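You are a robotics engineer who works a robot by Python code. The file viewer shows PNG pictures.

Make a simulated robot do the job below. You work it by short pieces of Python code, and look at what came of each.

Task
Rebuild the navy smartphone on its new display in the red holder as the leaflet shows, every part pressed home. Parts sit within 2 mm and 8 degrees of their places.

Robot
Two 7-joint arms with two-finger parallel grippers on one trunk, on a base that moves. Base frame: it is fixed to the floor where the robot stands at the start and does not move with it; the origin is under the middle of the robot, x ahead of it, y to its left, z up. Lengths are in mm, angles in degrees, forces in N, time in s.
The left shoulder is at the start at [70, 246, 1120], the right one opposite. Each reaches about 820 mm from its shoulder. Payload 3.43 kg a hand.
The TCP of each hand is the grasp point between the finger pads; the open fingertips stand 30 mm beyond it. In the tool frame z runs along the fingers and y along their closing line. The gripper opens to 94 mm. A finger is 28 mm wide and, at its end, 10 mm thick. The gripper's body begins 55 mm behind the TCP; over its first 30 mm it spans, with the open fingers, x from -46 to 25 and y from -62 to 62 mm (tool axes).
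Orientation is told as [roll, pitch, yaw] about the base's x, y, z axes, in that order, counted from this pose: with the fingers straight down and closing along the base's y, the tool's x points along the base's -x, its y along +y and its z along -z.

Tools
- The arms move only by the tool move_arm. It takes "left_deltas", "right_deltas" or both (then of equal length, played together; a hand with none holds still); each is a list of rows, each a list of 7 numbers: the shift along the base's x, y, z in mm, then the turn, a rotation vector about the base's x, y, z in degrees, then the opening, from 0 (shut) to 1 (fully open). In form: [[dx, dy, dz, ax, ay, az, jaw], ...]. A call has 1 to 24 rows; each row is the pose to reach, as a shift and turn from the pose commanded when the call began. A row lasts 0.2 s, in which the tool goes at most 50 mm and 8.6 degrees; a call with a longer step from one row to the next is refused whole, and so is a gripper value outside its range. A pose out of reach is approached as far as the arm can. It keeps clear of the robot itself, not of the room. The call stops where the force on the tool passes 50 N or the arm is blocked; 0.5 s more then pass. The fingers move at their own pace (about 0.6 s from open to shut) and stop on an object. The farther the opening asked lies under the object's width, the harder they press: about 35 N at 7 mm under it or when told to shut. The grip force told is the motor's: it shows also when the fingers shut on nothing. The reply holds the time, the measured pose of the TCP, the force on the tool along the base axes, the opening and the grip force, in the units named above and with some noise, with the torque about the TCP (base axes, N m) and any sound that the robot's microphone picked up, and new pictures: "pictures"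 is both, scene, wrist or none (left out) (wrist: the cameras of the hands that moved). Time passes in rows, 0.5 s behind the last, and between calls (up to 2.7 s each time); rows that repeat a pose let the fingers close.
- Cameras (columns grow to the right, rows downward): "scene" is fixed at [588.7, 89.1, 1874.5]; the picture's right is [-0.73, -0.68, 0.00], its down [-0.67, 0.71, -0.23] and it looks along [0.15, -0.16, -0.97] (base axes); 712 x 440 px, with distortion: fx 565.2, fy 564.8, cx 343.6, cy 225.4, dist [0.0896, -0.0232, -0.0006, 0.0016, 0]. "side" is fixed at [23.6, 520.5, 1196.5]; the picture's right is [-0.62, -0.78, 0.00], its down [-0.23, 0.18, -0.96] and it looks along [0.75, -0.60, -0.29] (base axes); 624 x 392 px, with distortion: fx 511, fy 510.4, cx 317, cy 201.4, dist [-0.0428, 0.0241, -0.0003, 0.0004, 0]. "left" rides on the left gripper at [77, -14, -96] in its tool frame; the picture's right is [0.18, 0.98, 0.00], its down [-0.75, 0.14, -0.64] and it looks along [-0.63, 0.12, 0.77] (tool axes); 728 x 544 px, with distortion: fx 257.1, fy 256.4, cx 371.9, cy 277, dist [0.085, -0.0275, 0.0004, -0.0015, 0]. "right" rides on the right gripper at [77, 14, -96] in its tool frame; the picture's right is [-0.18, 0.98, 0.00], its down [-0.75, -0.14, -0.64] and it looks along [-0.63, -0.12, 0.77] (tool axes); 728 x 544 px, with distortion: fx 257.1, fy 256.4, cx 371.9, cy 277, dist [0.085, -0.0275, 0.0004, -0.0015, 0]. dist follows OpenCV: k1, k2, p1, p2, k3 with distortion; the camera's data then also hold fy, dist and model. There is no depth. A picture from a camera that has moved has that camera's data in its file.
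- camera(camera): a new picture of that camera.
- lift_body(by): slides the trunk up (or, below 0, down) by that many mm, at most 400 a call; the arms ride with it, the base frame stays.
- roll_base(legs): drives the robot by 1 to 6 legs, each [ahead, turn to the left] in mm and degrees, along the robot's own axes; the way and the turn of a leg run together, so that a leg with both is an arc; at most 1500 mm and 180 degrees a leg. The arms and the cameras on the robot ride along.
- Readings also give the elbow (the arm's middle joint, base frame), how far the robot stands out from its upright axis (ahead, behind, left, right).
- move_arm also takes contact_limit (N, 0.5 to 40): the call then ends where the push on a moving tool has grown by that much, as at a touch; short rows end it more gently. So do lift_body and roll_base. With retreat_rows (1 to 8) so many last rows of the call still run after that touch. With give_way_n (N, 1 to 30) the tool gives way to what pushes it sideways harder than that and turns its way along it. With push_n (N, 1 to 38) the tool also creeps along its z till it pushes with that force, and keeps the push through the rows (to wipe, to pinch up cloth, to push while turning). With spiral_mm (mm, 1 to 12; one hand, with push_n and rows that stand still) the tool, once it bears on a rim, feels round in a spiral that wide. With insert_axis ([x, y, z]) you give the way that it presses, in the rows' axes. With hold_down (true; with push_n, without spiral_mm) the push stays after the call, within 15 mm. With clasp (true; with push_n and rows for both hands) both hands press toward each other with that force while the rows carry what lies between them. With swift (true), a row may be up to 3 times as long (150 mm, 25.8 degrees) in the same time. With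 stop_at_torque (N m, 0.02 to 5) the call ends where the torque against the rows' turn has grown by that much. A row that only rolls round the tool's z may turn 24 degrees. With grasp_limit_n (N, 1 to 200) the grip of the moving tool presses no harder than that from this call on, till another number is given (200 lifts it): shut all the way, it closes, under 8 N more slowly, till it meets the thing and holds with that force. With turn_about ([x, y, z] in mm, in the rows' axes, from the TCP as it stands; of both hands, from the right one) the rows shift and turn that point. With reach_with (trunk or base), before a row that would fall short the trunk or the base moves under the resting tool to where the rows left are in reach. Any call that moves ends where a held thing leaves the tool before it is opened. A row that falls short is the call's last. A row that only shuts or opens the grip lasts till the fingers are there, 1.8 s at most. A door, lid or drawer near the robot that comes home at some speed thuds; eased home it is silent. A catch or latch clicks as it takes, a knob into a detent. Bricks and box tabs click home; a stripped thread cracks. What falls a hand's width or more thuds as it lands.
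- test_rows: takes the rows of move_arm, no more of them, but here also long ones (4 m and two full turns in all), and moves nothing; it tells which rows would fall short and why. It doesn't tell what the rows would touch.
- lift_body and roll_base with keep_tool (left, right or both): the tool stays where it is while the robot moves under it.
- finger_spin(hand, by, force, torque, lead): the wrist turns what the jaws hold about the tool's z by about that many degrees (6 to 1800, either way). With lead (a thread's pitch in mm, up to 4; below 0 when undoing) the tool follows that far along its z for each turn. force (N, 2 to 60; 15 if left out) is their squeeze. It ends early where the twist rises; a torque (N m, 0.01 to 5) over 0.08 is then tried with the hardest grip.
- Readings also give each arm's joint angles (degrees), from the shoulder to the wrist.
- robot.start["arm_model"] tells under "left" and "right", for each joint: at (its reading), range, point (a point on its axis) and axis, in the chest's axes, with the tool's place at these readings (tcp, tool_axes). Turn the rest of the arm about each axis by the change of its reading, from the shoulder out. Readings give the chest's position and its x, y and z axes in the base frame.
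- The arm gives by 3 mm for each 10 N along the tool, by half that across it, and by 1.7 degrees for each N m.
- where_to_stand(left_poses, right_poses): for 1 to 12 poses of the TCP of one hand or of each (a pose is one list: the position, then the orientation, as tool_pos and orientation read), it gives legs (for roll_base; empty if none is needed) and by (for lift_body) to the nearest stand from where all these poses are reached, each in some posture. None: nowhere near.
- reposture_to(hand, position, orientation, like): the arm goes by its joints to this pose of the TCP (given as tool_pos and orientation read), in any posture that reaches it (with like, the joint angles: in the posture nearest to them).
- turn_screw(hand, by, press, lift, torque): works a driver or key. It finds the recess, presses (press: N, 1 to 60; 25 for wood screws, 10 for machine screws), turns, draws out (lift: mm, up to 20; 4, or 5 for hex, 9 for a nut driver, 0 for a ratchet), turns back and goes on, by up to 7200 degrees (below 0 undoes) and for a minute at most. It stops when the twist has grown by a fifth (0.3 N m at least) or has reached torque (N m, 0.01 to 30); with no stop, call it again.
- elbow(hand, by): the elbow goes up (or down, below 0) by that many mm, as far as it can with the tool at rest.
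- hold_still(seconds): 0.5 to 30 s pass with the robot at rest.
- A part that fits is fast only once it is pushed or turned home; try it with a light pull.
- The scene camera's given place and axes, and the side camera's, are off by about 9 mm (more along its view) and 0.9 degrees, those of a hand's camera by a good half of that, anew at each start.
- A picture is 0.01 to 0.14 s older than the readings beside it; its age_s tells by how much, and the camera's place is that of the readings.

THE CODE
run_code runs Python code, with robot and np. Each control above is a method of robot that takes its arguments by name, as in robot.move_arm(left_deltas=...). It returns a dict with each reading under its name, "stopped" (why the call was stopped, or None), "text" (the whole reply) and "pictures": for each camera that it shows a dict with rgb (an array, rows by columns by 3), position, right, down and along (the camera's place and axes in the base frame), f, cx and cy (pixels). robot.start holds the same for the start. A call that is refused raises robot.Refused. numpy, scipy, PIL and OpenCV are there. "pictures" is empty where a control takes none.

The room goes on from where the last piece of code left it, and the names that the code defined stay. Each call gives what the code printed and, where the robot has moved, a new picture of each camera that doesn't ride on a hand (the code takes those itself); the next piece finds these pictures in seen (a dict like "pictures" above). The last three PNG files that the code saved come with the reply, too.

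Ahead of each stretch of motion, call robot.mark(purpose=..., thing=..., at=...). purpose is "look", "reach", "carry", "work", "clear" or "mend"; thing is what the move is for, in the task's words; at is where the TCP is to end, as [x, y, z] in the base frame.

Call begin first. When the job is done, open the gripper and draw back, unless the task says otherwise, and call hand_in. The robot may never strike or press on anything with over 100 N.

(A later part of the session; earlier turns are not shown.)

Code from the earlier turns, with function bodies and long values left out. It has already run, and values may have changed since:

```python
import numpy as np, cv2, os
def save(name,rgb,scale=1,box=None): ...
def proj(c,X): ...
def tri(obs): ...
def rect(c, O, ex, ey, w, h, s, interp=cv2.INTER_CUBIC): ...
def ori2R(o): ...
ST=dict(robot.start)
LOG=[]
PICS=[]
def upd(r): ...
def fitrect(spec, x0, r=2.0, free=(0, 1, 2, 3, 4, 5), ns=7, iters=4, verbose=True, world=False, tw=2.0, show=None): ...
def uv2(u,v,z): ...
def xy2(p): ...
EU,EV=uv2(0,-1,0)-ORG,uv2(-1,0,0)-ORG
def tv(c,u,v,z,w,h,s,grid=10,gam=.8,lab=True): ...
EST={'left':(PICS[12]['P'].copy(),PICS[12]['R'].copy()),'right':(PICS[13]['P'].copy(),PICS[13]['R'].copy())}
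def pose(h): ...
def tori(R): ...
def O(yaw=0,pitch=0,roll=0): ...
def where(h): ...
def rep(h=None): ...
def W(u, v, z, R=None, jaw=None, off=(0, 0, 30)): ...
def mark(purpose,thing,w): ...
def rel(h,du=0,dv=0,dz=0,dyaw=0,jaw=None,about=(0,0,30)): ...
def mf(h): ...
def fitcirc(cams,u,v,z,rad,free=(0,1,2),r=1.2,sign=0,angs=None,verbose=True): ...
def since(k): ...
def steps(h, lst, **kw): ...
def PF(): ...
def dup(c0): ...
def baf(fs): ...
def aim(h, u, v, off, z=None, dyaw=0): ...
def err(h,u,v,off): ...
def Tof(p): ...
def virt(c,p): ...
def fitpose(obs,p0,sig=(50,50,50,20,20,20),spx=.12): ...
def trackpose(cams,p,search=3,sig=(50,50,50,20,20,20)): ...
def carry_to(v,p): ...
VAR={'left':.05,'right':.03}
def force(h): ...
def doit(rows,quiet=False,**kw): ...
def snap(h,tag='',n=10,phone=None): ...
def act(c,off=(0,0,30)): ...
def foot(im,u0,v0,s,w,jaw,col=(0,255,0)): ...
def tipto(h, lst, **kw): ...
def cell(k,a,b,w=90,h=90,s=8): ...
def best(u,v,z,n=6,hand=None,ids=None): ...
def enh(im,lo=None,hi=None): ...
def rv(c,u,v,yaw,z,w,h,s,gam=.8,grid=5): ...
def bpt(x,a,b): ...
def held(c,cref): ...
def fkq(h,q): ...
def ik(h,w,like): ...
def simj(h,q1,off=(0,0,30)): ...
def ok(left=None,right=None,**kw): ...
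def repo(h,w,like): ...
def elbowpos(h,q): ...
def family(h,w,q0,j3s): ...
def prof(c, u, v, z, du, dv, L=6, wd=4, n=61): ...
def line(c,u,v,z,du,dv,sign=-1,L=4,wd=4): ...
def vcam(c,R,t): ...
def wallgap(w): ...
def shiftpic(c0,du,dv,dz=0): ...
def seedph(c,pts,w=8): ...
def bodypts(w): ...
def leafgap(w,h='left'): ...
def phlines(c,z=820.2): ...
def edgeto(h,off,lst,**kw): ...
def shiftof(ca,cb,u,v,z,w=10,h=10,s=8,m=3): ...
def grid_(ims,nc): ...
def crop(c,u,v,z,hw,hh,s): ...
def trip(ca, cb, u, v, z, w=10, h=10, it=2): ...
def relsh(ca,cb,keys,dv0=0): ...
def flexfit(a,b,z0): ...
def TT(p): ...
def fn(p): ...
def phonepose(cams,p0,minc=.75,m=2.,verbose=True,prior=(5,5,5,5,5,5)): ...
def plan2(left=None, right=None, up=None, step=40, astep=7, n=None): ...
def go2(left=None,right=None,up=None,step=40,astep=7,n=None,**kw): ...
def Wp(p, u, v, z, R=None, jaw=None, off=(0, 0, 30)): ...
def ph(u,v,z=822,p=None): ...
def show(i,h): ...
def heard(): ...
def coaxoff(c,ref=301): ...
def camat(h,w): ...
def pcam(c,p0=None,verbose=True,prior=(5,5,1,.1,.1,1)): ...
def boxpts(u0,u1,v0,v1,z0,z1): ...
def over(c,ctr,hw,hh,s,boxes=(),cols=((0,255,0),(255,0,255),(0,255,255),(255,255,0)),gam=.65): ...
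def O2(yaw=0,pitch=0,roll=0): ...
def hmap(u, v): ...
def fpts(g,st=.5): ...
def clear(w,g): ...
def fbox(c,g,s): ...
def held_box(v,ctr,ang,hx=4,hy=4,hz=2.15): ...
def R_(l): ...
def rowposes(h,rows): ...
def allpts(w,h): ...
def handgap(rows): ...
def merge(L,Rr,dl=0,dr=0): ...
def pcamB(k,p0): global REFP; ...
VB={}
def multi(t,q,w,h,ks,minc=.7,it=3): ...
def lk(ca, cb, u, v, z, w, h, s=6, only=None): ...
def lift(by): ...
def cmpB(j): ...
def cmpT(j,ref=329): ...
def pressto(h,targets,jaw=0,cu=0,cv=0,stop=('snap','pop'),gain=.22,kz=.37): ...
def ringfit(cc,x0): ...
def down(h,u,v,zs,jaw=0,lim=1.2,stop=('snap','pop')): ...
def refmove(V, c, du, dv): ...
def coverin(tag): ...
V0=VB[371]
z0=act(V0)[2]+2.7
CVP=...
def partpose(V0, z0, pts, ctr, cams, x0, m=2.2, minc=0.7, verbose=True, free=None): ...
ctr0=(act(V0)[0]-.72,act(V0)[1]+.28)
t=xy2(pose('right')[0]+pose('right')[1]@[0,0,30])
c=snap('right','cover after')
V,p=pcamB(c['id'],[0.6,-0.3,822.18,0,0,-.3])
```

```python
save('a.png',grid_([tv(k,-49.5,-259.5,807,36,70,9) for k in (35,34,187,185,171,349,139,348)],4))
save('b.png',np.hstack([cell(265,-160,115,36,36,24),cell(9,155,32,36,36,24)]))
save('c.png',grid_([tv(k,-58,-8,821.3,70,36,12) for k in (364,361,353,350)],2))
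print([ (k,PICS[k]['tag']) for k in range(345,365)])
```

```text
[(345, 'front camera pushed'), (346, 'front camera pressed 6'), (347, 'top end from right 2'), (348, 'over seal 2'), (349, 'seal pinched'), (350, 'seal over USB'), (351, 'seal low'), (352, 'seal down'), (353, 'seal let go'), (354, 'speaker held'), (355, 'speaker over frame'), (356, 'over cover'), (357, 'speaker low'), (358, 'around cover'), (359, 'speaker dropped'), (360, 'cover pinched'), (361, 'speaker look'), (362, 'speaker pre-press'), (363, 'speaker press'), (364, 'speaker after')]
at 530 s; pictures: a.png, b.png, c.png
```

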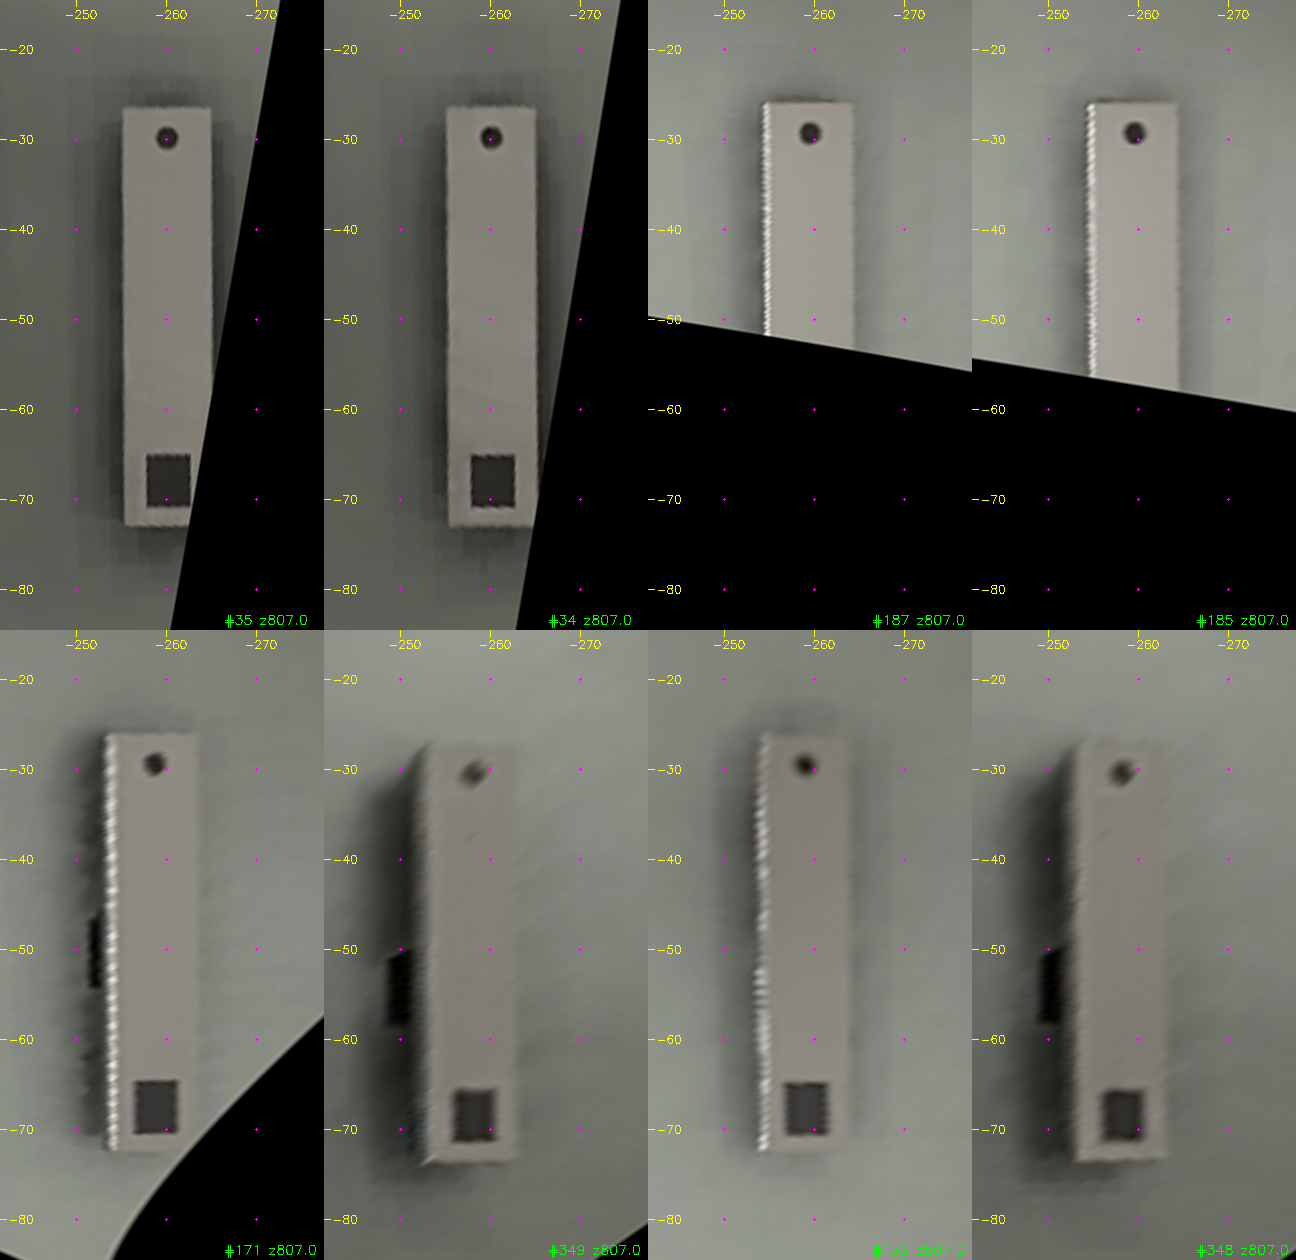

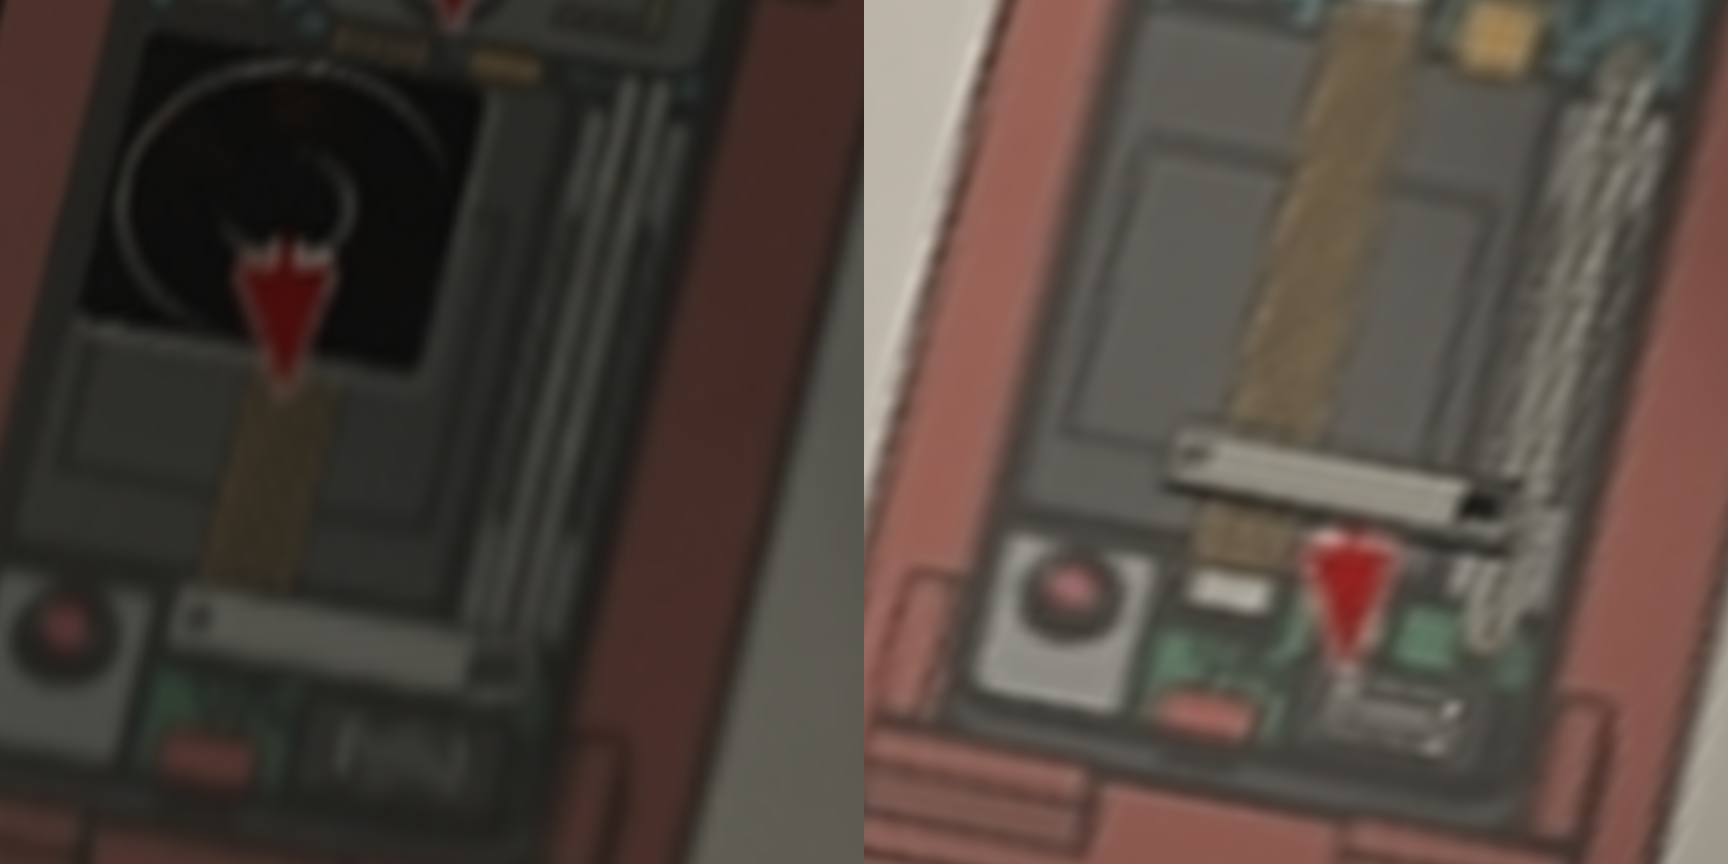

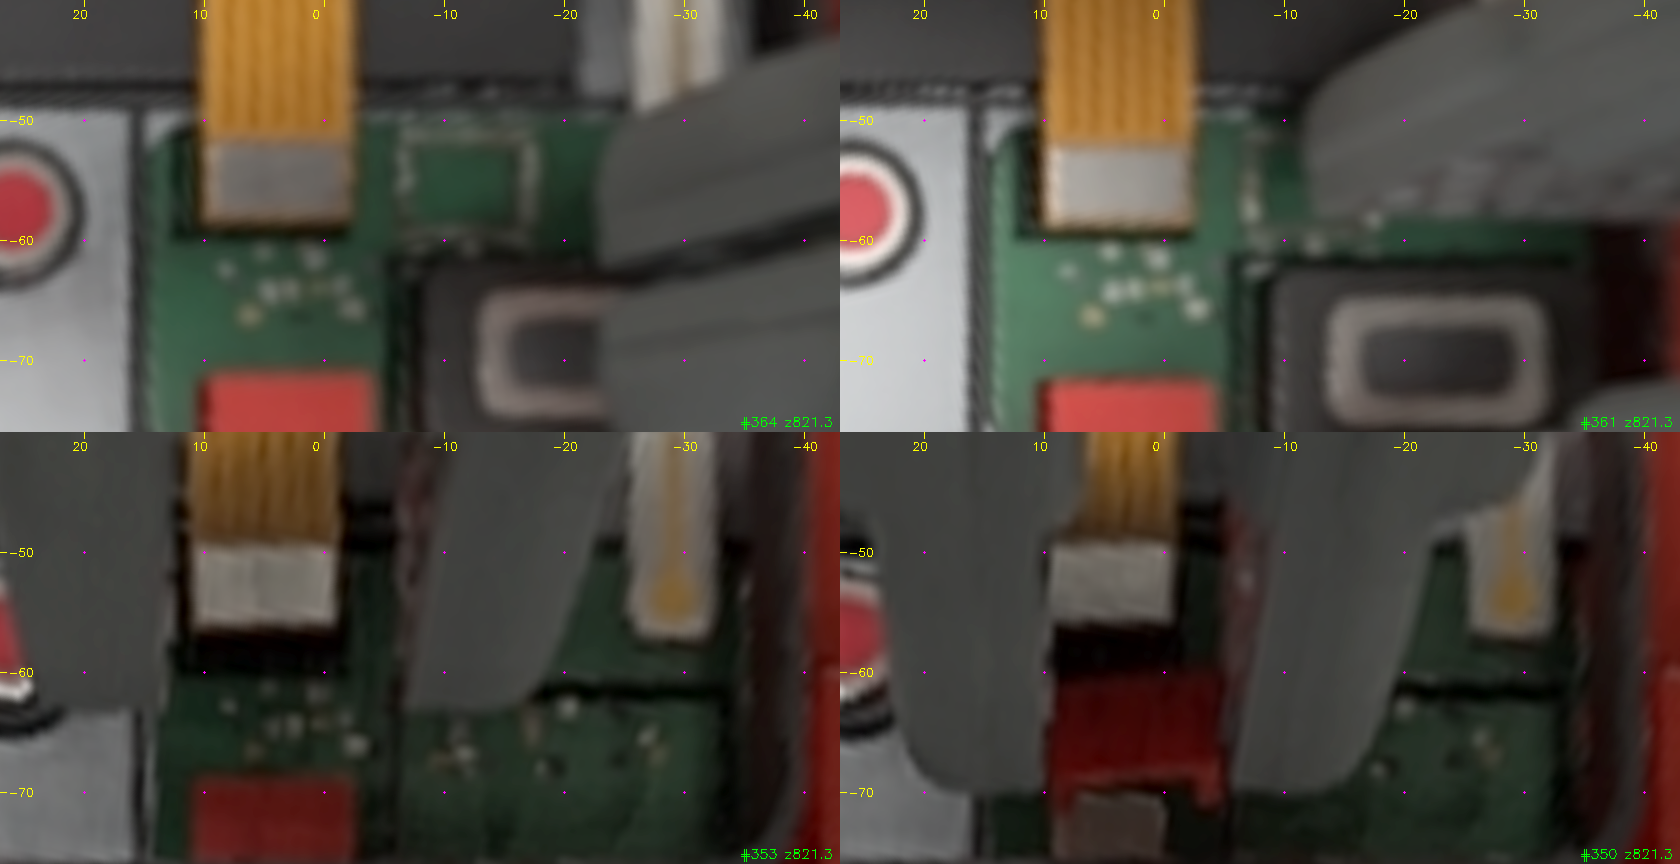

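```python
def blob(c,u,v,z,w,h,s=12,sign=-1):
    c=PICS[c] if isinstance(c,(int,np.integer)) else c
    for i in range(3):
        im=rect(c,uv2(u,v,z),EU,EV,w,h,s).astype(float).mean(2)*sign; b=np.median(np.r_[im[0],im[-1],im[:,0],im[:,-1]]); m=np.clip(im-b-.3*(im.max()-b),0,None)
        yy,xx=np.mgrid[:im.shape[0],:im.shape[1]]; u-=((m*yy).sum()/m.sum()-(im.shape[0]-1)/2)/s; v-=((m*xx).sum()/m.sum()-(im.shape[1]-1)/2)/s
    return c,proj(c,uv2(u,v,z))[0]
ob=[blob(k,-29.8,v,807,5,5) for k,v in ((35,-260),(34,-260),(187,-259.5),(185,-259.5),(171,-258.7),(349,-258),(139,-259),(348,-258.3))]
X,e=tri(ob); print('hole',xy2(X),np.round(e,2).ravel())
ob=[blob(k,-68,v,807,8,7) for k,v in ((34,-260.3),(171,-259),(349,-258.3),(139,-259.2),(348,-258.4))]
X2,e=tri(ob); print('square',xy2(X2),np.round(e,2).ravel())
zb=(X[2]+X2[2])/2
xB=fitrect([(k,s,lo,hi,0) for k in (34,35) for s,lo,hi in (('L',-20,20),('R',0,20),('T',-3,3),('B',-1,3))],[-49.7,-260.2,0,23.2,4.9,zb],free=(0,1,2,3,4))
save('a.png',grid_([tv(k,-49.5,-257,z,30,60,12,gam=.6) for k,z in ((171,800.9),(349,800.9),(348,800.9),(173,800.9))],4))
print([(k,xy2(PICS[k]['position']).round(0).tolist()) for k in (171,349,348,173,34,139)])
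print([b for b in best(-49.5,-259.5,807,40)][12:])
```

```text
hole [ -29.31 -260.16  805.54] [ 0.2  0.2  0.1  0.1  0.1  0.  -0.  -0.   0.  -0.1  0.2  0.  -0.4  0.1  0.1 -0. ]
square [ -67.79 -260.26  805.52] [-0.1  0.5  0.1 -0.1  0.2  0.  -0.5 -0.1  0.1 -0.1]
u -49.36 v -260.29 yaw 0.28 L 46.98 W 9.97 z 805.53 | 34L 0.01~0.03 34R -0.01~0.01 34T -0.00~0.01 34B -0.02~0.01 35L 0.00~0.02 35R 0.01~0.01 35T 0.00~0.02 35B 0.01~0.01
[(171, [-41.0, -104.0, 961.0]), (349, [-132.0, -79.0, 927.0]), (348, [-131.0, -77.0, 935.0]), (173, [-40.0, -102.0, 944.0]), (34, [-79.0, -249.0, 956.0]), (139, [-63.0, -143.0, 1015.0])]
[(238, 141, 'right', [204, 116], 'side look'), (238, 143, 'right', [204, 116], 'side look'), (238, 145, 'right', [204, 116], 'side look'), (238, 147, 'right', [203, 115], 'side look'), (238, 157, 'right', [203, 115], 'side look'), (238, 162, 'right', [203, 115], 'side look'), (238, 164, 'right', [203, 115], 'side look'), (238, 170, 'right', [204, 116], 'battery look'), (238, 230, 'right', [231, 173], 'can touch r'), (238, 244, 'right', [231, 173], 'flex over sockets r'), (238, 248, 'right', [231, 173], 'flex proud 2 r'), (238, 250, 'right', [231, 173], 'flex touch r'), (239, 61, 'right', [205, 116], 'watch pull'), (239, 64, 'right', [205, 116], 'front camera check'), (239, 65, 'right', [205, 116], 'front camera check'), (239, 70, 'right', [206, 116], 'phone over nest'), (239, 73, 'right', [205, 116], 'front camera tipped'), (239, 74, 'right', [205, 116], 'front camera tipped'), (239, 79, 'right', [205, 116], 'tipped camera lifted'), (239, 109, 'right', [204, 116], 'wait1'), (239, 132, 'right', [204, 115], 'side look'), (239, 137, 'right', [204, 116], 'side look'), (239, 167, 'right', [203, 115], 'side look'), (239, 194, 'right', [231, 172], 'wait2'), (239, 201, 'right',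 [231, 173], 'side look'), (239, 203, 'right', [231, 173], 'side look'), (239, 206, 'right', [231, 173], 'side look'), (239, 208, 'right', [231, 173], 'side look')]
at 530 s; pictures: a.png
```

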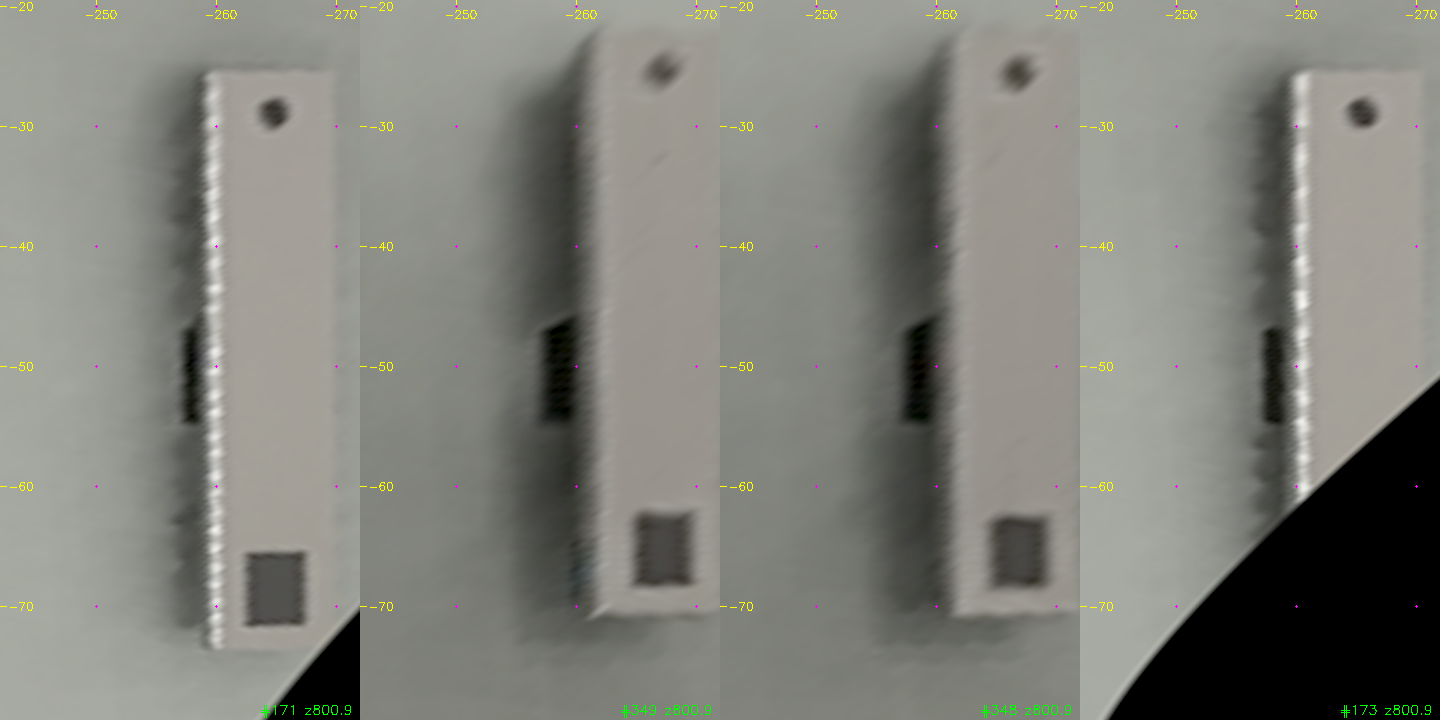

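```python
out=[]
for i,r in enumerate(LOG):
    if 'right_tool_pos' in r:
        R=ori2R(r['right_orientation']); t=xy2(np.array(r['right_tool_pos'])+R@[0,0,30])
        if t[1]<-165: out.append((i,t.round(0).tolist(),np.round(tori(R)).tolist(),np.round(xy2(r['right_elbow'])).tolist(),np.round(r['right_joint angles']).astype(int).tolist(),r['chest position']))
last=None
for o in out:
    if last is None or np.abs(np.array(o[1])-last).max()>15: print(o); last=np.array(o[1])
print(ST['text'])
print('shoulder', xy2(np.array(ST['chest position'])))
save('a.png',PICS[35]['rgb'],2); save('b.png',PICS[187]['rgb'],2)
```

```text
(1, [267.0, -179.0, 1080.0], [0.0, -60.0, -1.0], [-227.0, -157.0, 1333.0], [143, 16, 22, 91, -2, -1, -27], [259.2, -18.2, 1120.4])
(2, [308.0, -183.0, 1047.0], [0.0, -60.0, -1.0], [-186.0, -154.0, 1292.0], [132, 13, 25, 79, -2, -2, -27], [259.3, -18.4, 1120.4])
(3, [269.0, -181.0, 971.0], [-0.0, -60.0, -1.0], [-197.0, -186.0, 1275.0], [129, 19, 25, 91, -11, 13, -34], [260.1, -18.7, 1120.4])
(24, [-72.0, -166.0, 821.0], [-0.0, 0.0, 90.0], [-169.0, -162.0, 1360.0], [126, 10, 3, 117, -40, -14, -76], [260.4, -17.6, 1219.4])
(25, [-73.0, -166.0, 803.0], [0.0, 0.0, 90.0], [-154.0, -160.0, 1350.0], [122, 8, 3, 115, -40, -12, -76], [260.5, -17.6, 1219.4])
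(154, [52.0, -206.0, 826.0], [0.0, 0.0, 0.0], [-189.0, -231.0, 1279.0], [108, 28, 31, 87, -49, -51, 26], [260.4, -18.2, 1218.1])
(155, [53.0, -205.0, 807.0], [0.0, 0.0, 0.0], [-184.0, -229.0, 1260.0], [105, 27, 32, 84, -50, -50, 26], [260.5, -18.3, 1217.9])
time_s: 529.6
left_tool_pos: [591.9, -6.4, 895.0]
left_orientation: [0.2, 0.2, -72.1]
left_contact_force: [0.8, -0.3, -0.3]
left_ft_torque: [-0.03, -0.01, -0.02]
left_opening: 0.6
left_grip_force: 0.1
left_joint angles: [100.7, 24.1, 55.0, 123.6, -79.9, -69.9, 54.1]
left_elbow: [646.1, 272.7, 1260.8]
right_tool_pos: [707.3, -171.2, 886.9]
right_orientation: [0.3, -0.1, 17.9]
right_contact_force: [0.3, -0.3, 0.2]
right_ft_torque: [-0.02, -0.01, 0.0]
right_opening: 0.1
right_grip_force: 1.4
right_joint angles: [107.4, 19.1, 44.5, 99.6, -61.1, -57.4, 58.1]
right_elbow: [556.8, -382.3, 1290.2]
right joints allow a turn about the tool's z of: [170.0, -240.0]
trunk travel left (down, up): [-807.0, 33.0]
robot x, y, heading: [258.5, -19.3, -7.9]
stands out: [518.0, 272.0, 414.0, 395.0]
chest position: [259.7, -17.1, 1225.1]
chest axes: [[0.9905, -0.1376, -0.0002], [0.1376, 0.9905, 0.0], [0.0002, 0.0, 1.0]]
shoulder [-325.64  242.06 1225.1 ]
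at 530 s; pictures: a.png, b.png
```

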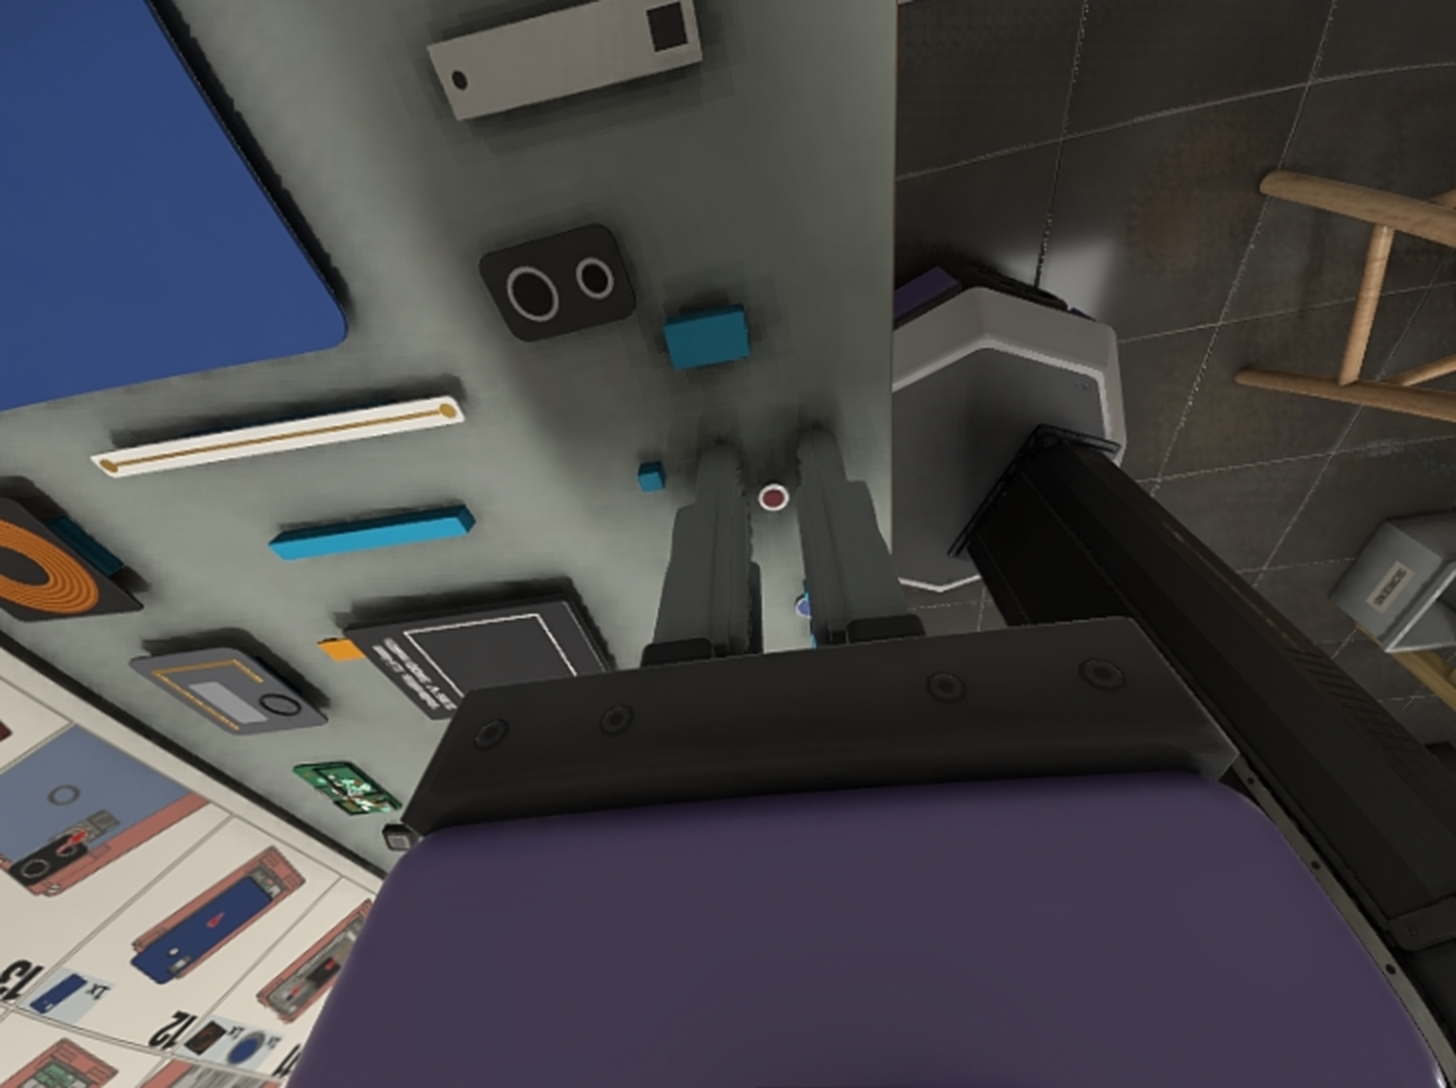

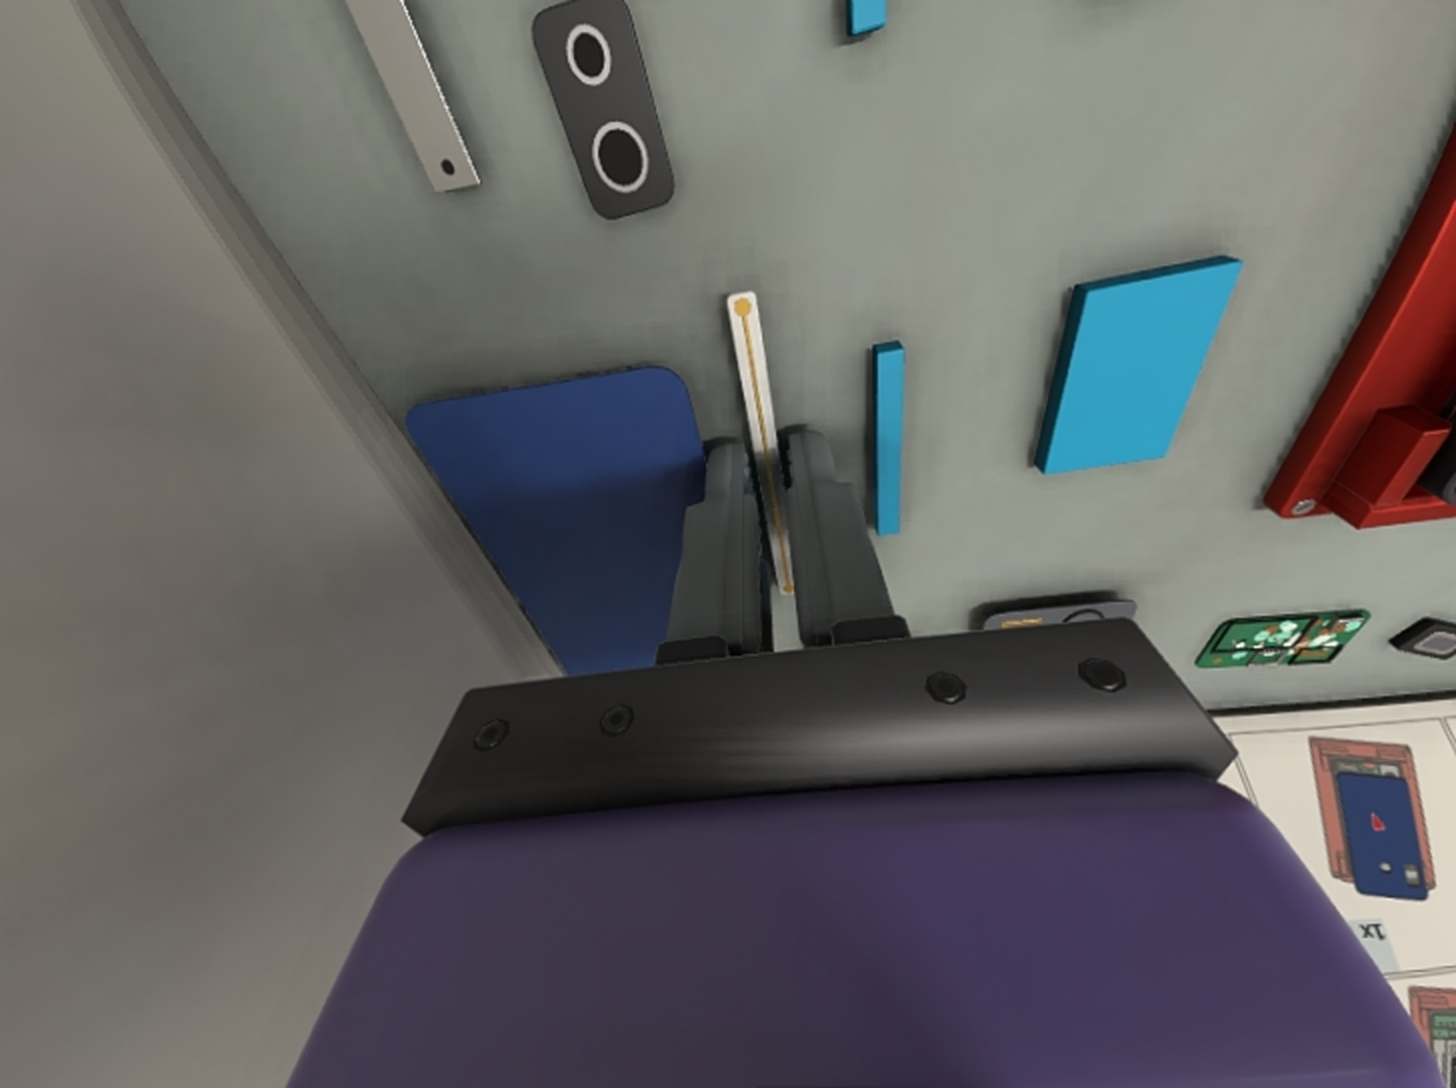

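```python
def rectuv(c,C,e1,e2,w,h,s): return rect(c,C,e1,e2,w,h,s)
# table edge
for k in (187,185,171,366,375,356):
    c_=PICS[k]; out=[]
    for u in (-60,-20,20,100):
        try:
            p_=proj(c_,uv2(u,-306,800.9))[0]
            if 5<p_[0]<720 and 5<p_[1]<400: out.append(u)
        except Exception: pass
    print(k,xy2(c_['position']).round(0),out)
save('a.png',grid_([tv(k,0,-305,800.9,70,180,4,gam=.6) for k in (187,185,171,375,33,34)],6))
save('b.png',grid_([tv(k,-330,-330,0,400,400,1.5,grid=50,gam=.6) for k in (364,367,361)]+[tv(dict(seen['scene'],id=-1,hand='scene',**{q:PICS[0][q] for q in PICS[0] if q not in ('rgb','id')}) if False else 349,-330,-330,0,400,400,1.5,grid=50,gam=.6)],2))
print([(p['id'],p['hand']) for p in PICS if p['hand'] in('scene','side')])
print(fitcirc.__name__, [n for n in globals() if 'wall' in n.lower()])
```

```text
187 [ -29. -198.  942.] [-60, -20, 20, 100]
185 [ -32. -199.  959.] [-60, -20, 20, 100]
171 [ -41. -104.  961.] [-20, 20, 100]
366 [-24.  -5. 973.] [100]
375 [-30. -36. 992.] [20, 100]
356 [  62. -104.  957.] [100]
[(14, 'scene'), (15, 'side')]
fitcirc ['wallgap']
at 530 s; pictures: a.png, b.png
```

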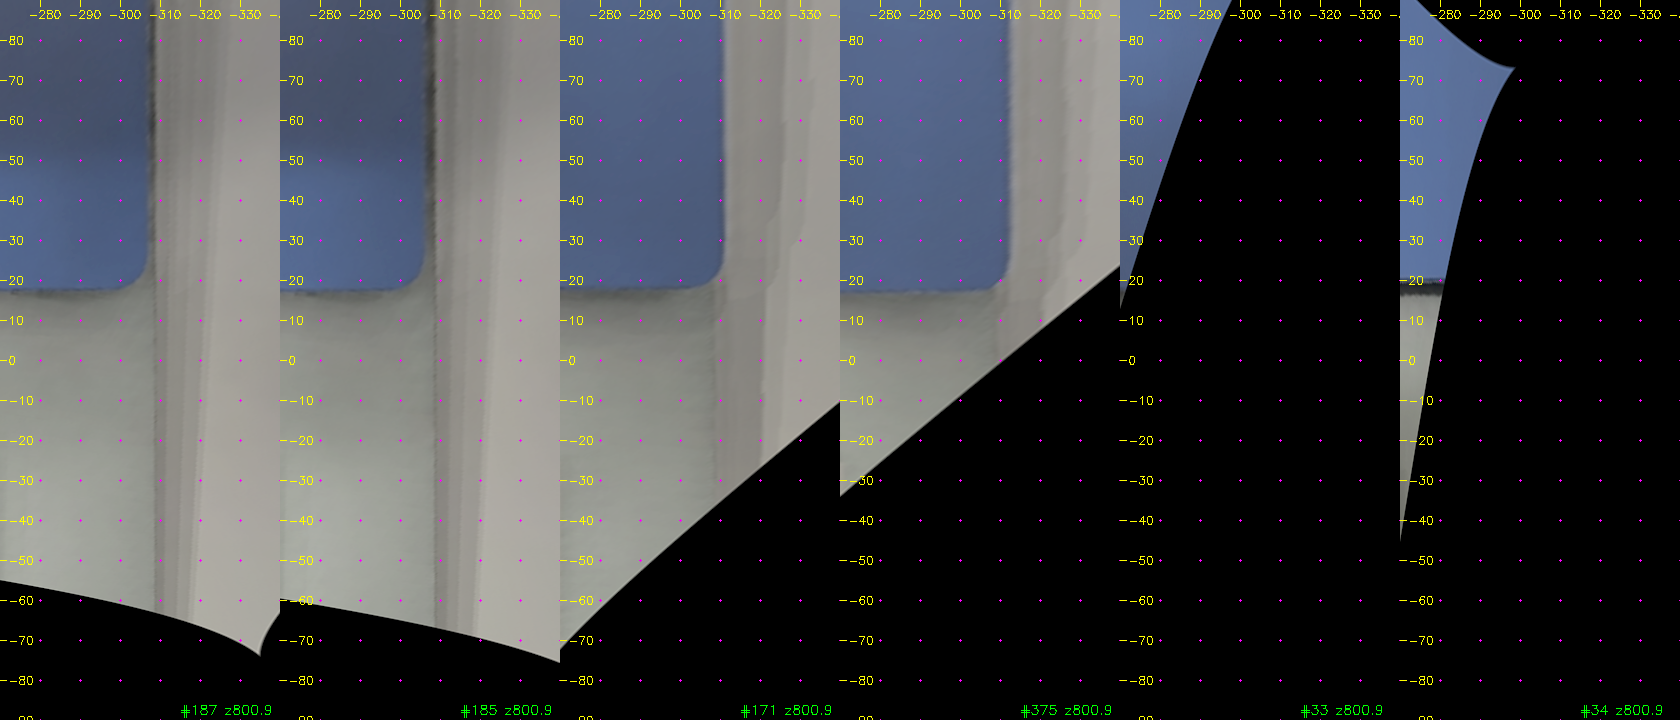

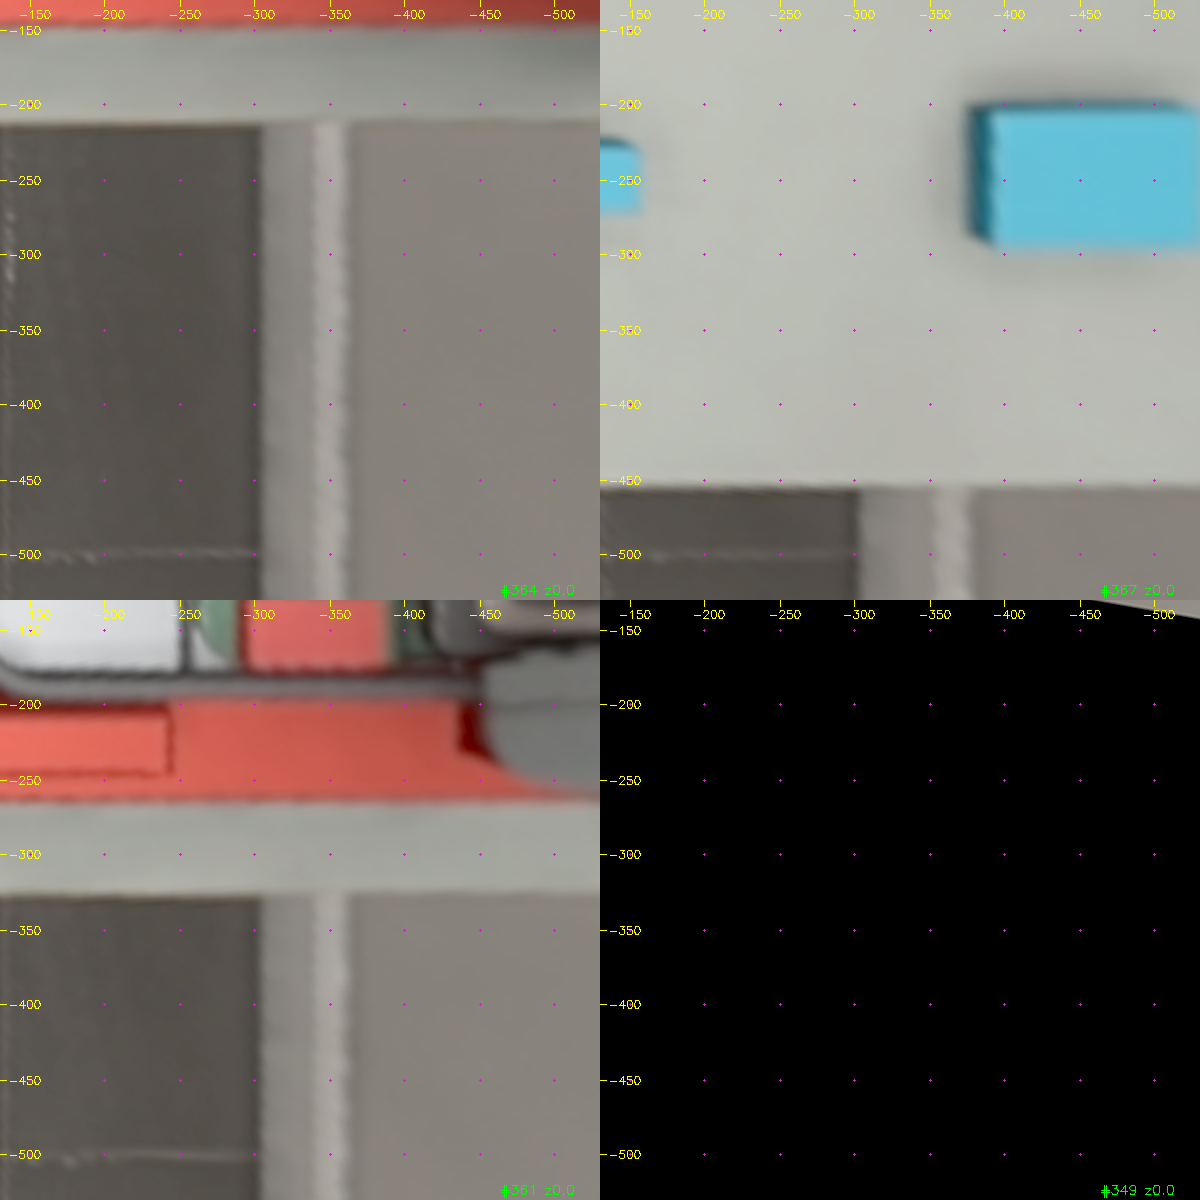

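```python
w1=W(-49.4,-232,838,O(-90),57)
rows=plan2(right=[w1]); print(len(rows['right_deltas']),handgap(rows),robot.test_rows(**rows)['text'])
print([round(float(xy2(bodypts(w))[:,1].min())) for w in rowposes('right',rows)])
w2=W(-49.4,-260.3,803.1,O(-90),57); print(robot.test_rows(**plan2(right=[w1,w2]))['text'], xy2(bodypts(w2))[:,1].min())
```

```text
15 [89, 102, 114, 128, 134, 141, 149, 158, 168, 179, 191, 205, 220, 235, 240] every row is in reach
[-111, -128, -146, -163, -179, -194, -207, -220, -232, -243, -252, -261, -269, -276, -280]
every row is in reach -308.29999999999995
at 530 s; pictures: scene, side
```

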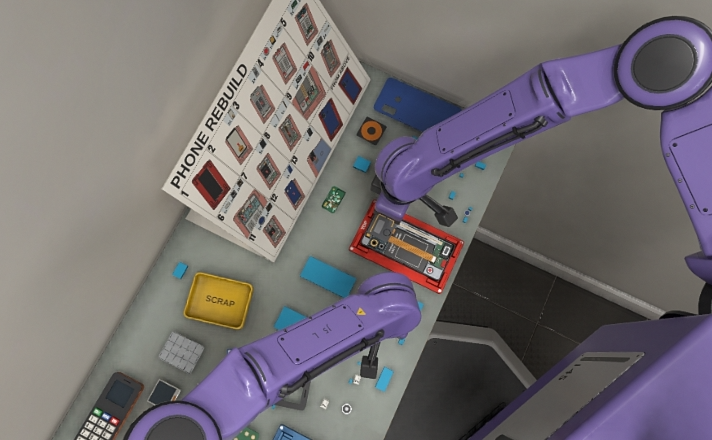

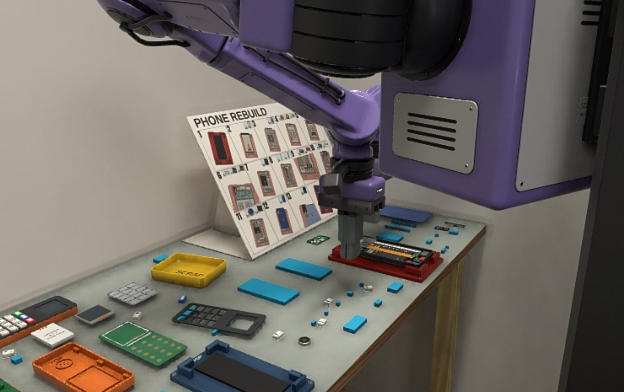

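```python
w1=W(-45,-205,842,O(-90),57)
mark('reach','metal bracket',w2)
r=go2(right=[w1],astep=8)
c=snap('right','toward bracket'); save('a.png',c['rgb'],2)
```

```text
right tip [ -45.9  -204.85  842.09] ori [ -0.01   0.02 -89.98] | read tip [ -46.54 -204.69  842.15] F [-0.   0.5  0.1] T [ 0.02 -0.02  0.  ] open 57.2 grip 0.0 q [122, 35, 18, 108, -61, -41, 121] elb [-243, -251, 1331]
  t 533.1 stopped: None chest z 1227.6 ["right joints allow a turn about the tool's z of: [150.0, -300.0]"]
pic 376 right toward bracket table feat 5 med 0.04 d [ 1.51 -0.01 -0.04] [ 0.01 -0.02  0.  ] vs est [1.13 0.17 0.03]
   tip [ -44.82 -204.6   842.12] ori [ -0.11   0.18 -89.85]
   cmd tip [ -44.85 -204.67  842.12] ori [ -0.04   0.07 -89.94] g 0.93
at 533 s; pictures: scene, side, a.png
```

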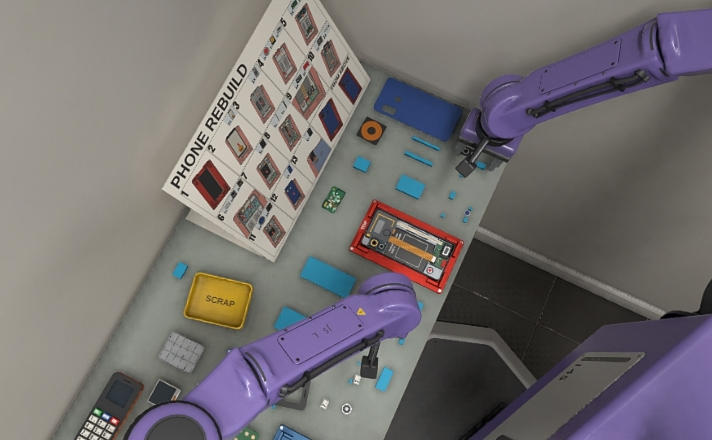

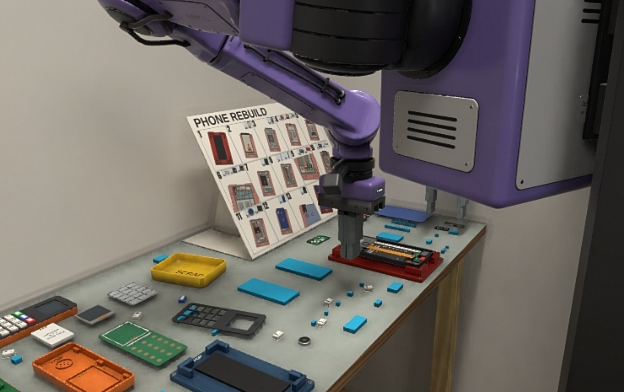

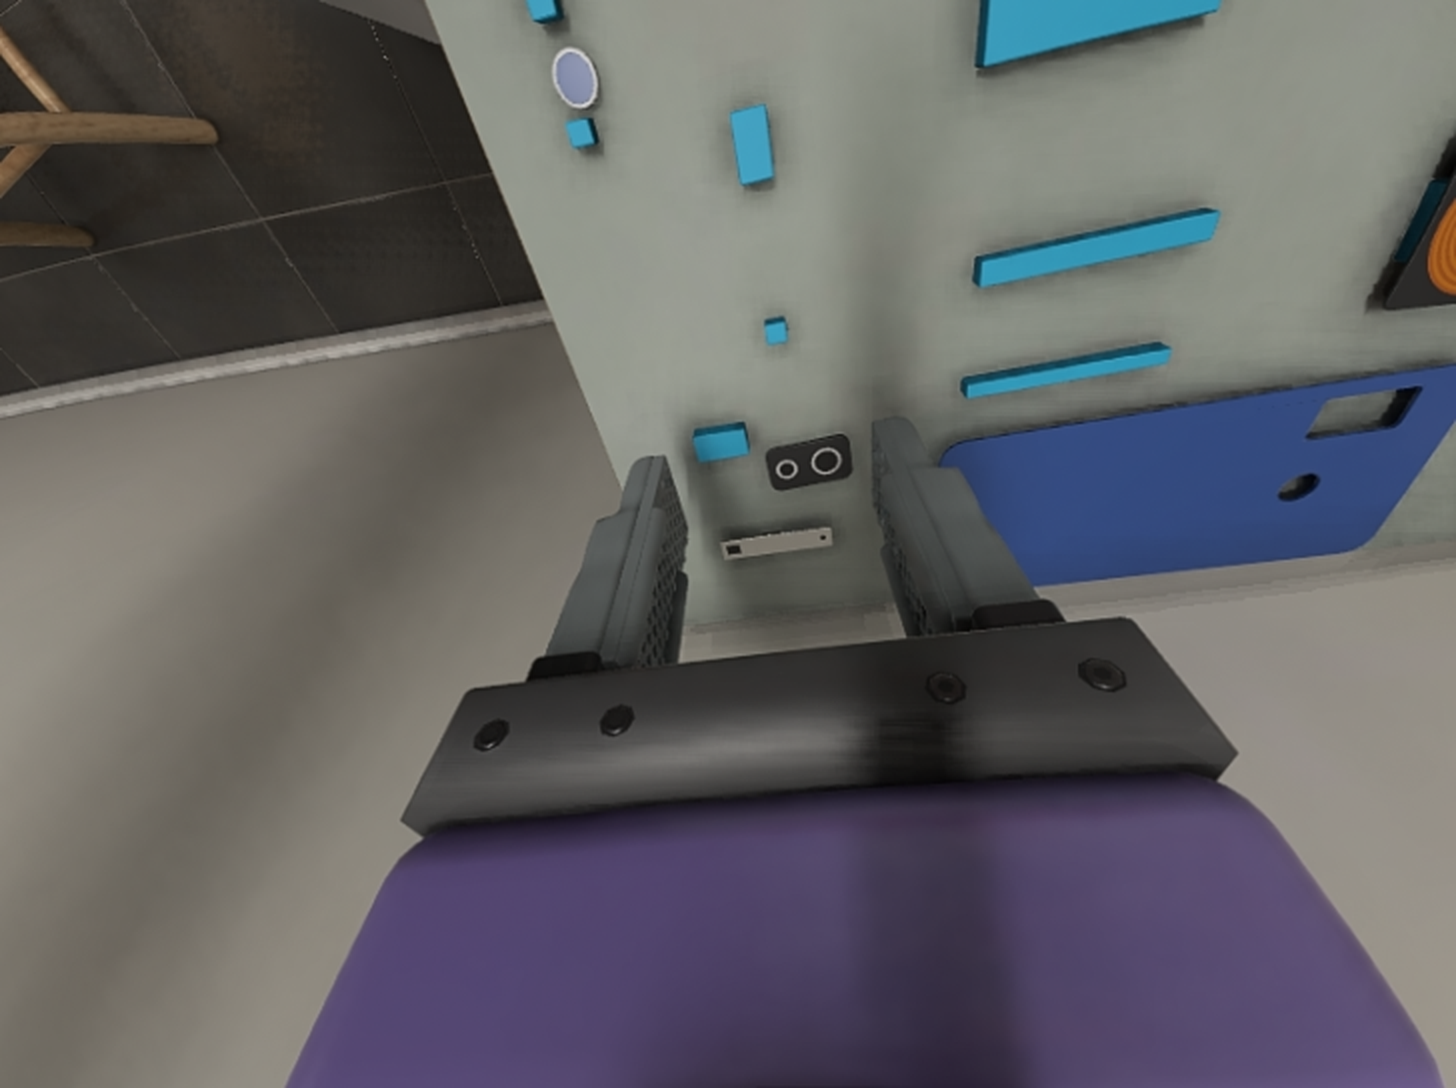

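```python
mark('reach','metal bracket',w2)
r=upd(robot.elbow(hand='right',by=35)); rep('right'); VAR['right']+=.5
```

```text
right tip [ -44.85 -204.67  842.12] ori [ -0.04   0.07 -89.94] | read tip [ -46.6  -204.66  842.33] F [-0.3 -0.3  0.6] T [-0.01 -0.04  0.  ] open 57.2 grip 0.1 q [125, 21, 7, 109, -41, -28, 104] elb [-199, -201, 1363]
  t 534.2 stopped: None chest z 1227.1 []
at 534 s; pictures: scene, side
```

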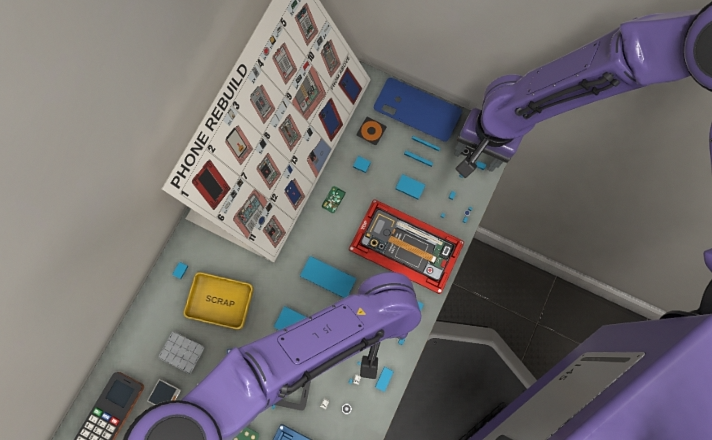

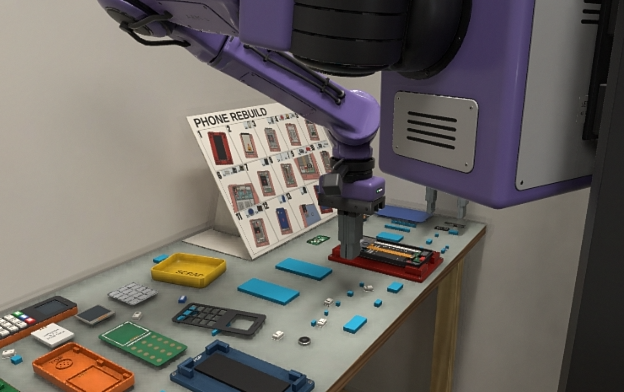

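```python
r=go2(right=[W(-49.4,-250,825,O(-89.7),56),W(-49.4,-256.3,811,O(-89.7),54)],step=30)
c=snap('right','over bracket'); print(heard())
xB2=fitrect([(c,'L',-20,20,0),(c,'R',-20,20,0),(c,'T',-3,3,0),(c,'B',-3,3,0)],[-49.36,-260.3,.28,23.5,5,805.53],free=(0,1,2,3,4),r=1.2)
print(blob(c,-29.3,-260.2,805.53,5,5)[1],proj(c,uv2(-29.31,-260.16,805.54)))
save('a.png',c['rgb'],2); save('b.png',tv(c,-49.4,-260,805.5,50,80,10))
```

```text
right tip [ -50.1  -256.16  811.25] ori [ -0.01   0.03 -89.72] | read tip [ -51.23 -255.85  811.65] F [ 0.3  0.4 -0.1] T [0.02 0.03 0.  ] open 54.2 grip 0.1 q [119, 27, 7, 99, -41, -30, 96] elb [-212, -232, 1324]
  t 535.6 stopped: None chest z 1227.1 ["right joints allow a turn about the tool's z of: [150.0, -290.0]"]
pic 377 right over bracket table feat 7 med 0.05 d [ 1.49 -0.3  -0.01] [ 0.   -0.01 -0.01] vs est [ 0.69 -0.21  0.17]
   tip [ -49.46 -256.23  811.42] ori [ -0.12   0.31 -89.87]
   cmd tip [ -49.52 -256.3   811.39] ori [ -0.04   0.12 -89.76] g 0.85
[]
u -49.32 v -260.02 yaw 0.32 L 46.93 W 10.10 z 805.53 | 377L 0.01~0.13 377R -0.03~0.08 377T 0.01~0.04 377B 0.03~0.05
[418.   233.46] [[417.9  233.44]]
at 536 s; pictures: scene, side, a.png, b.png
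```

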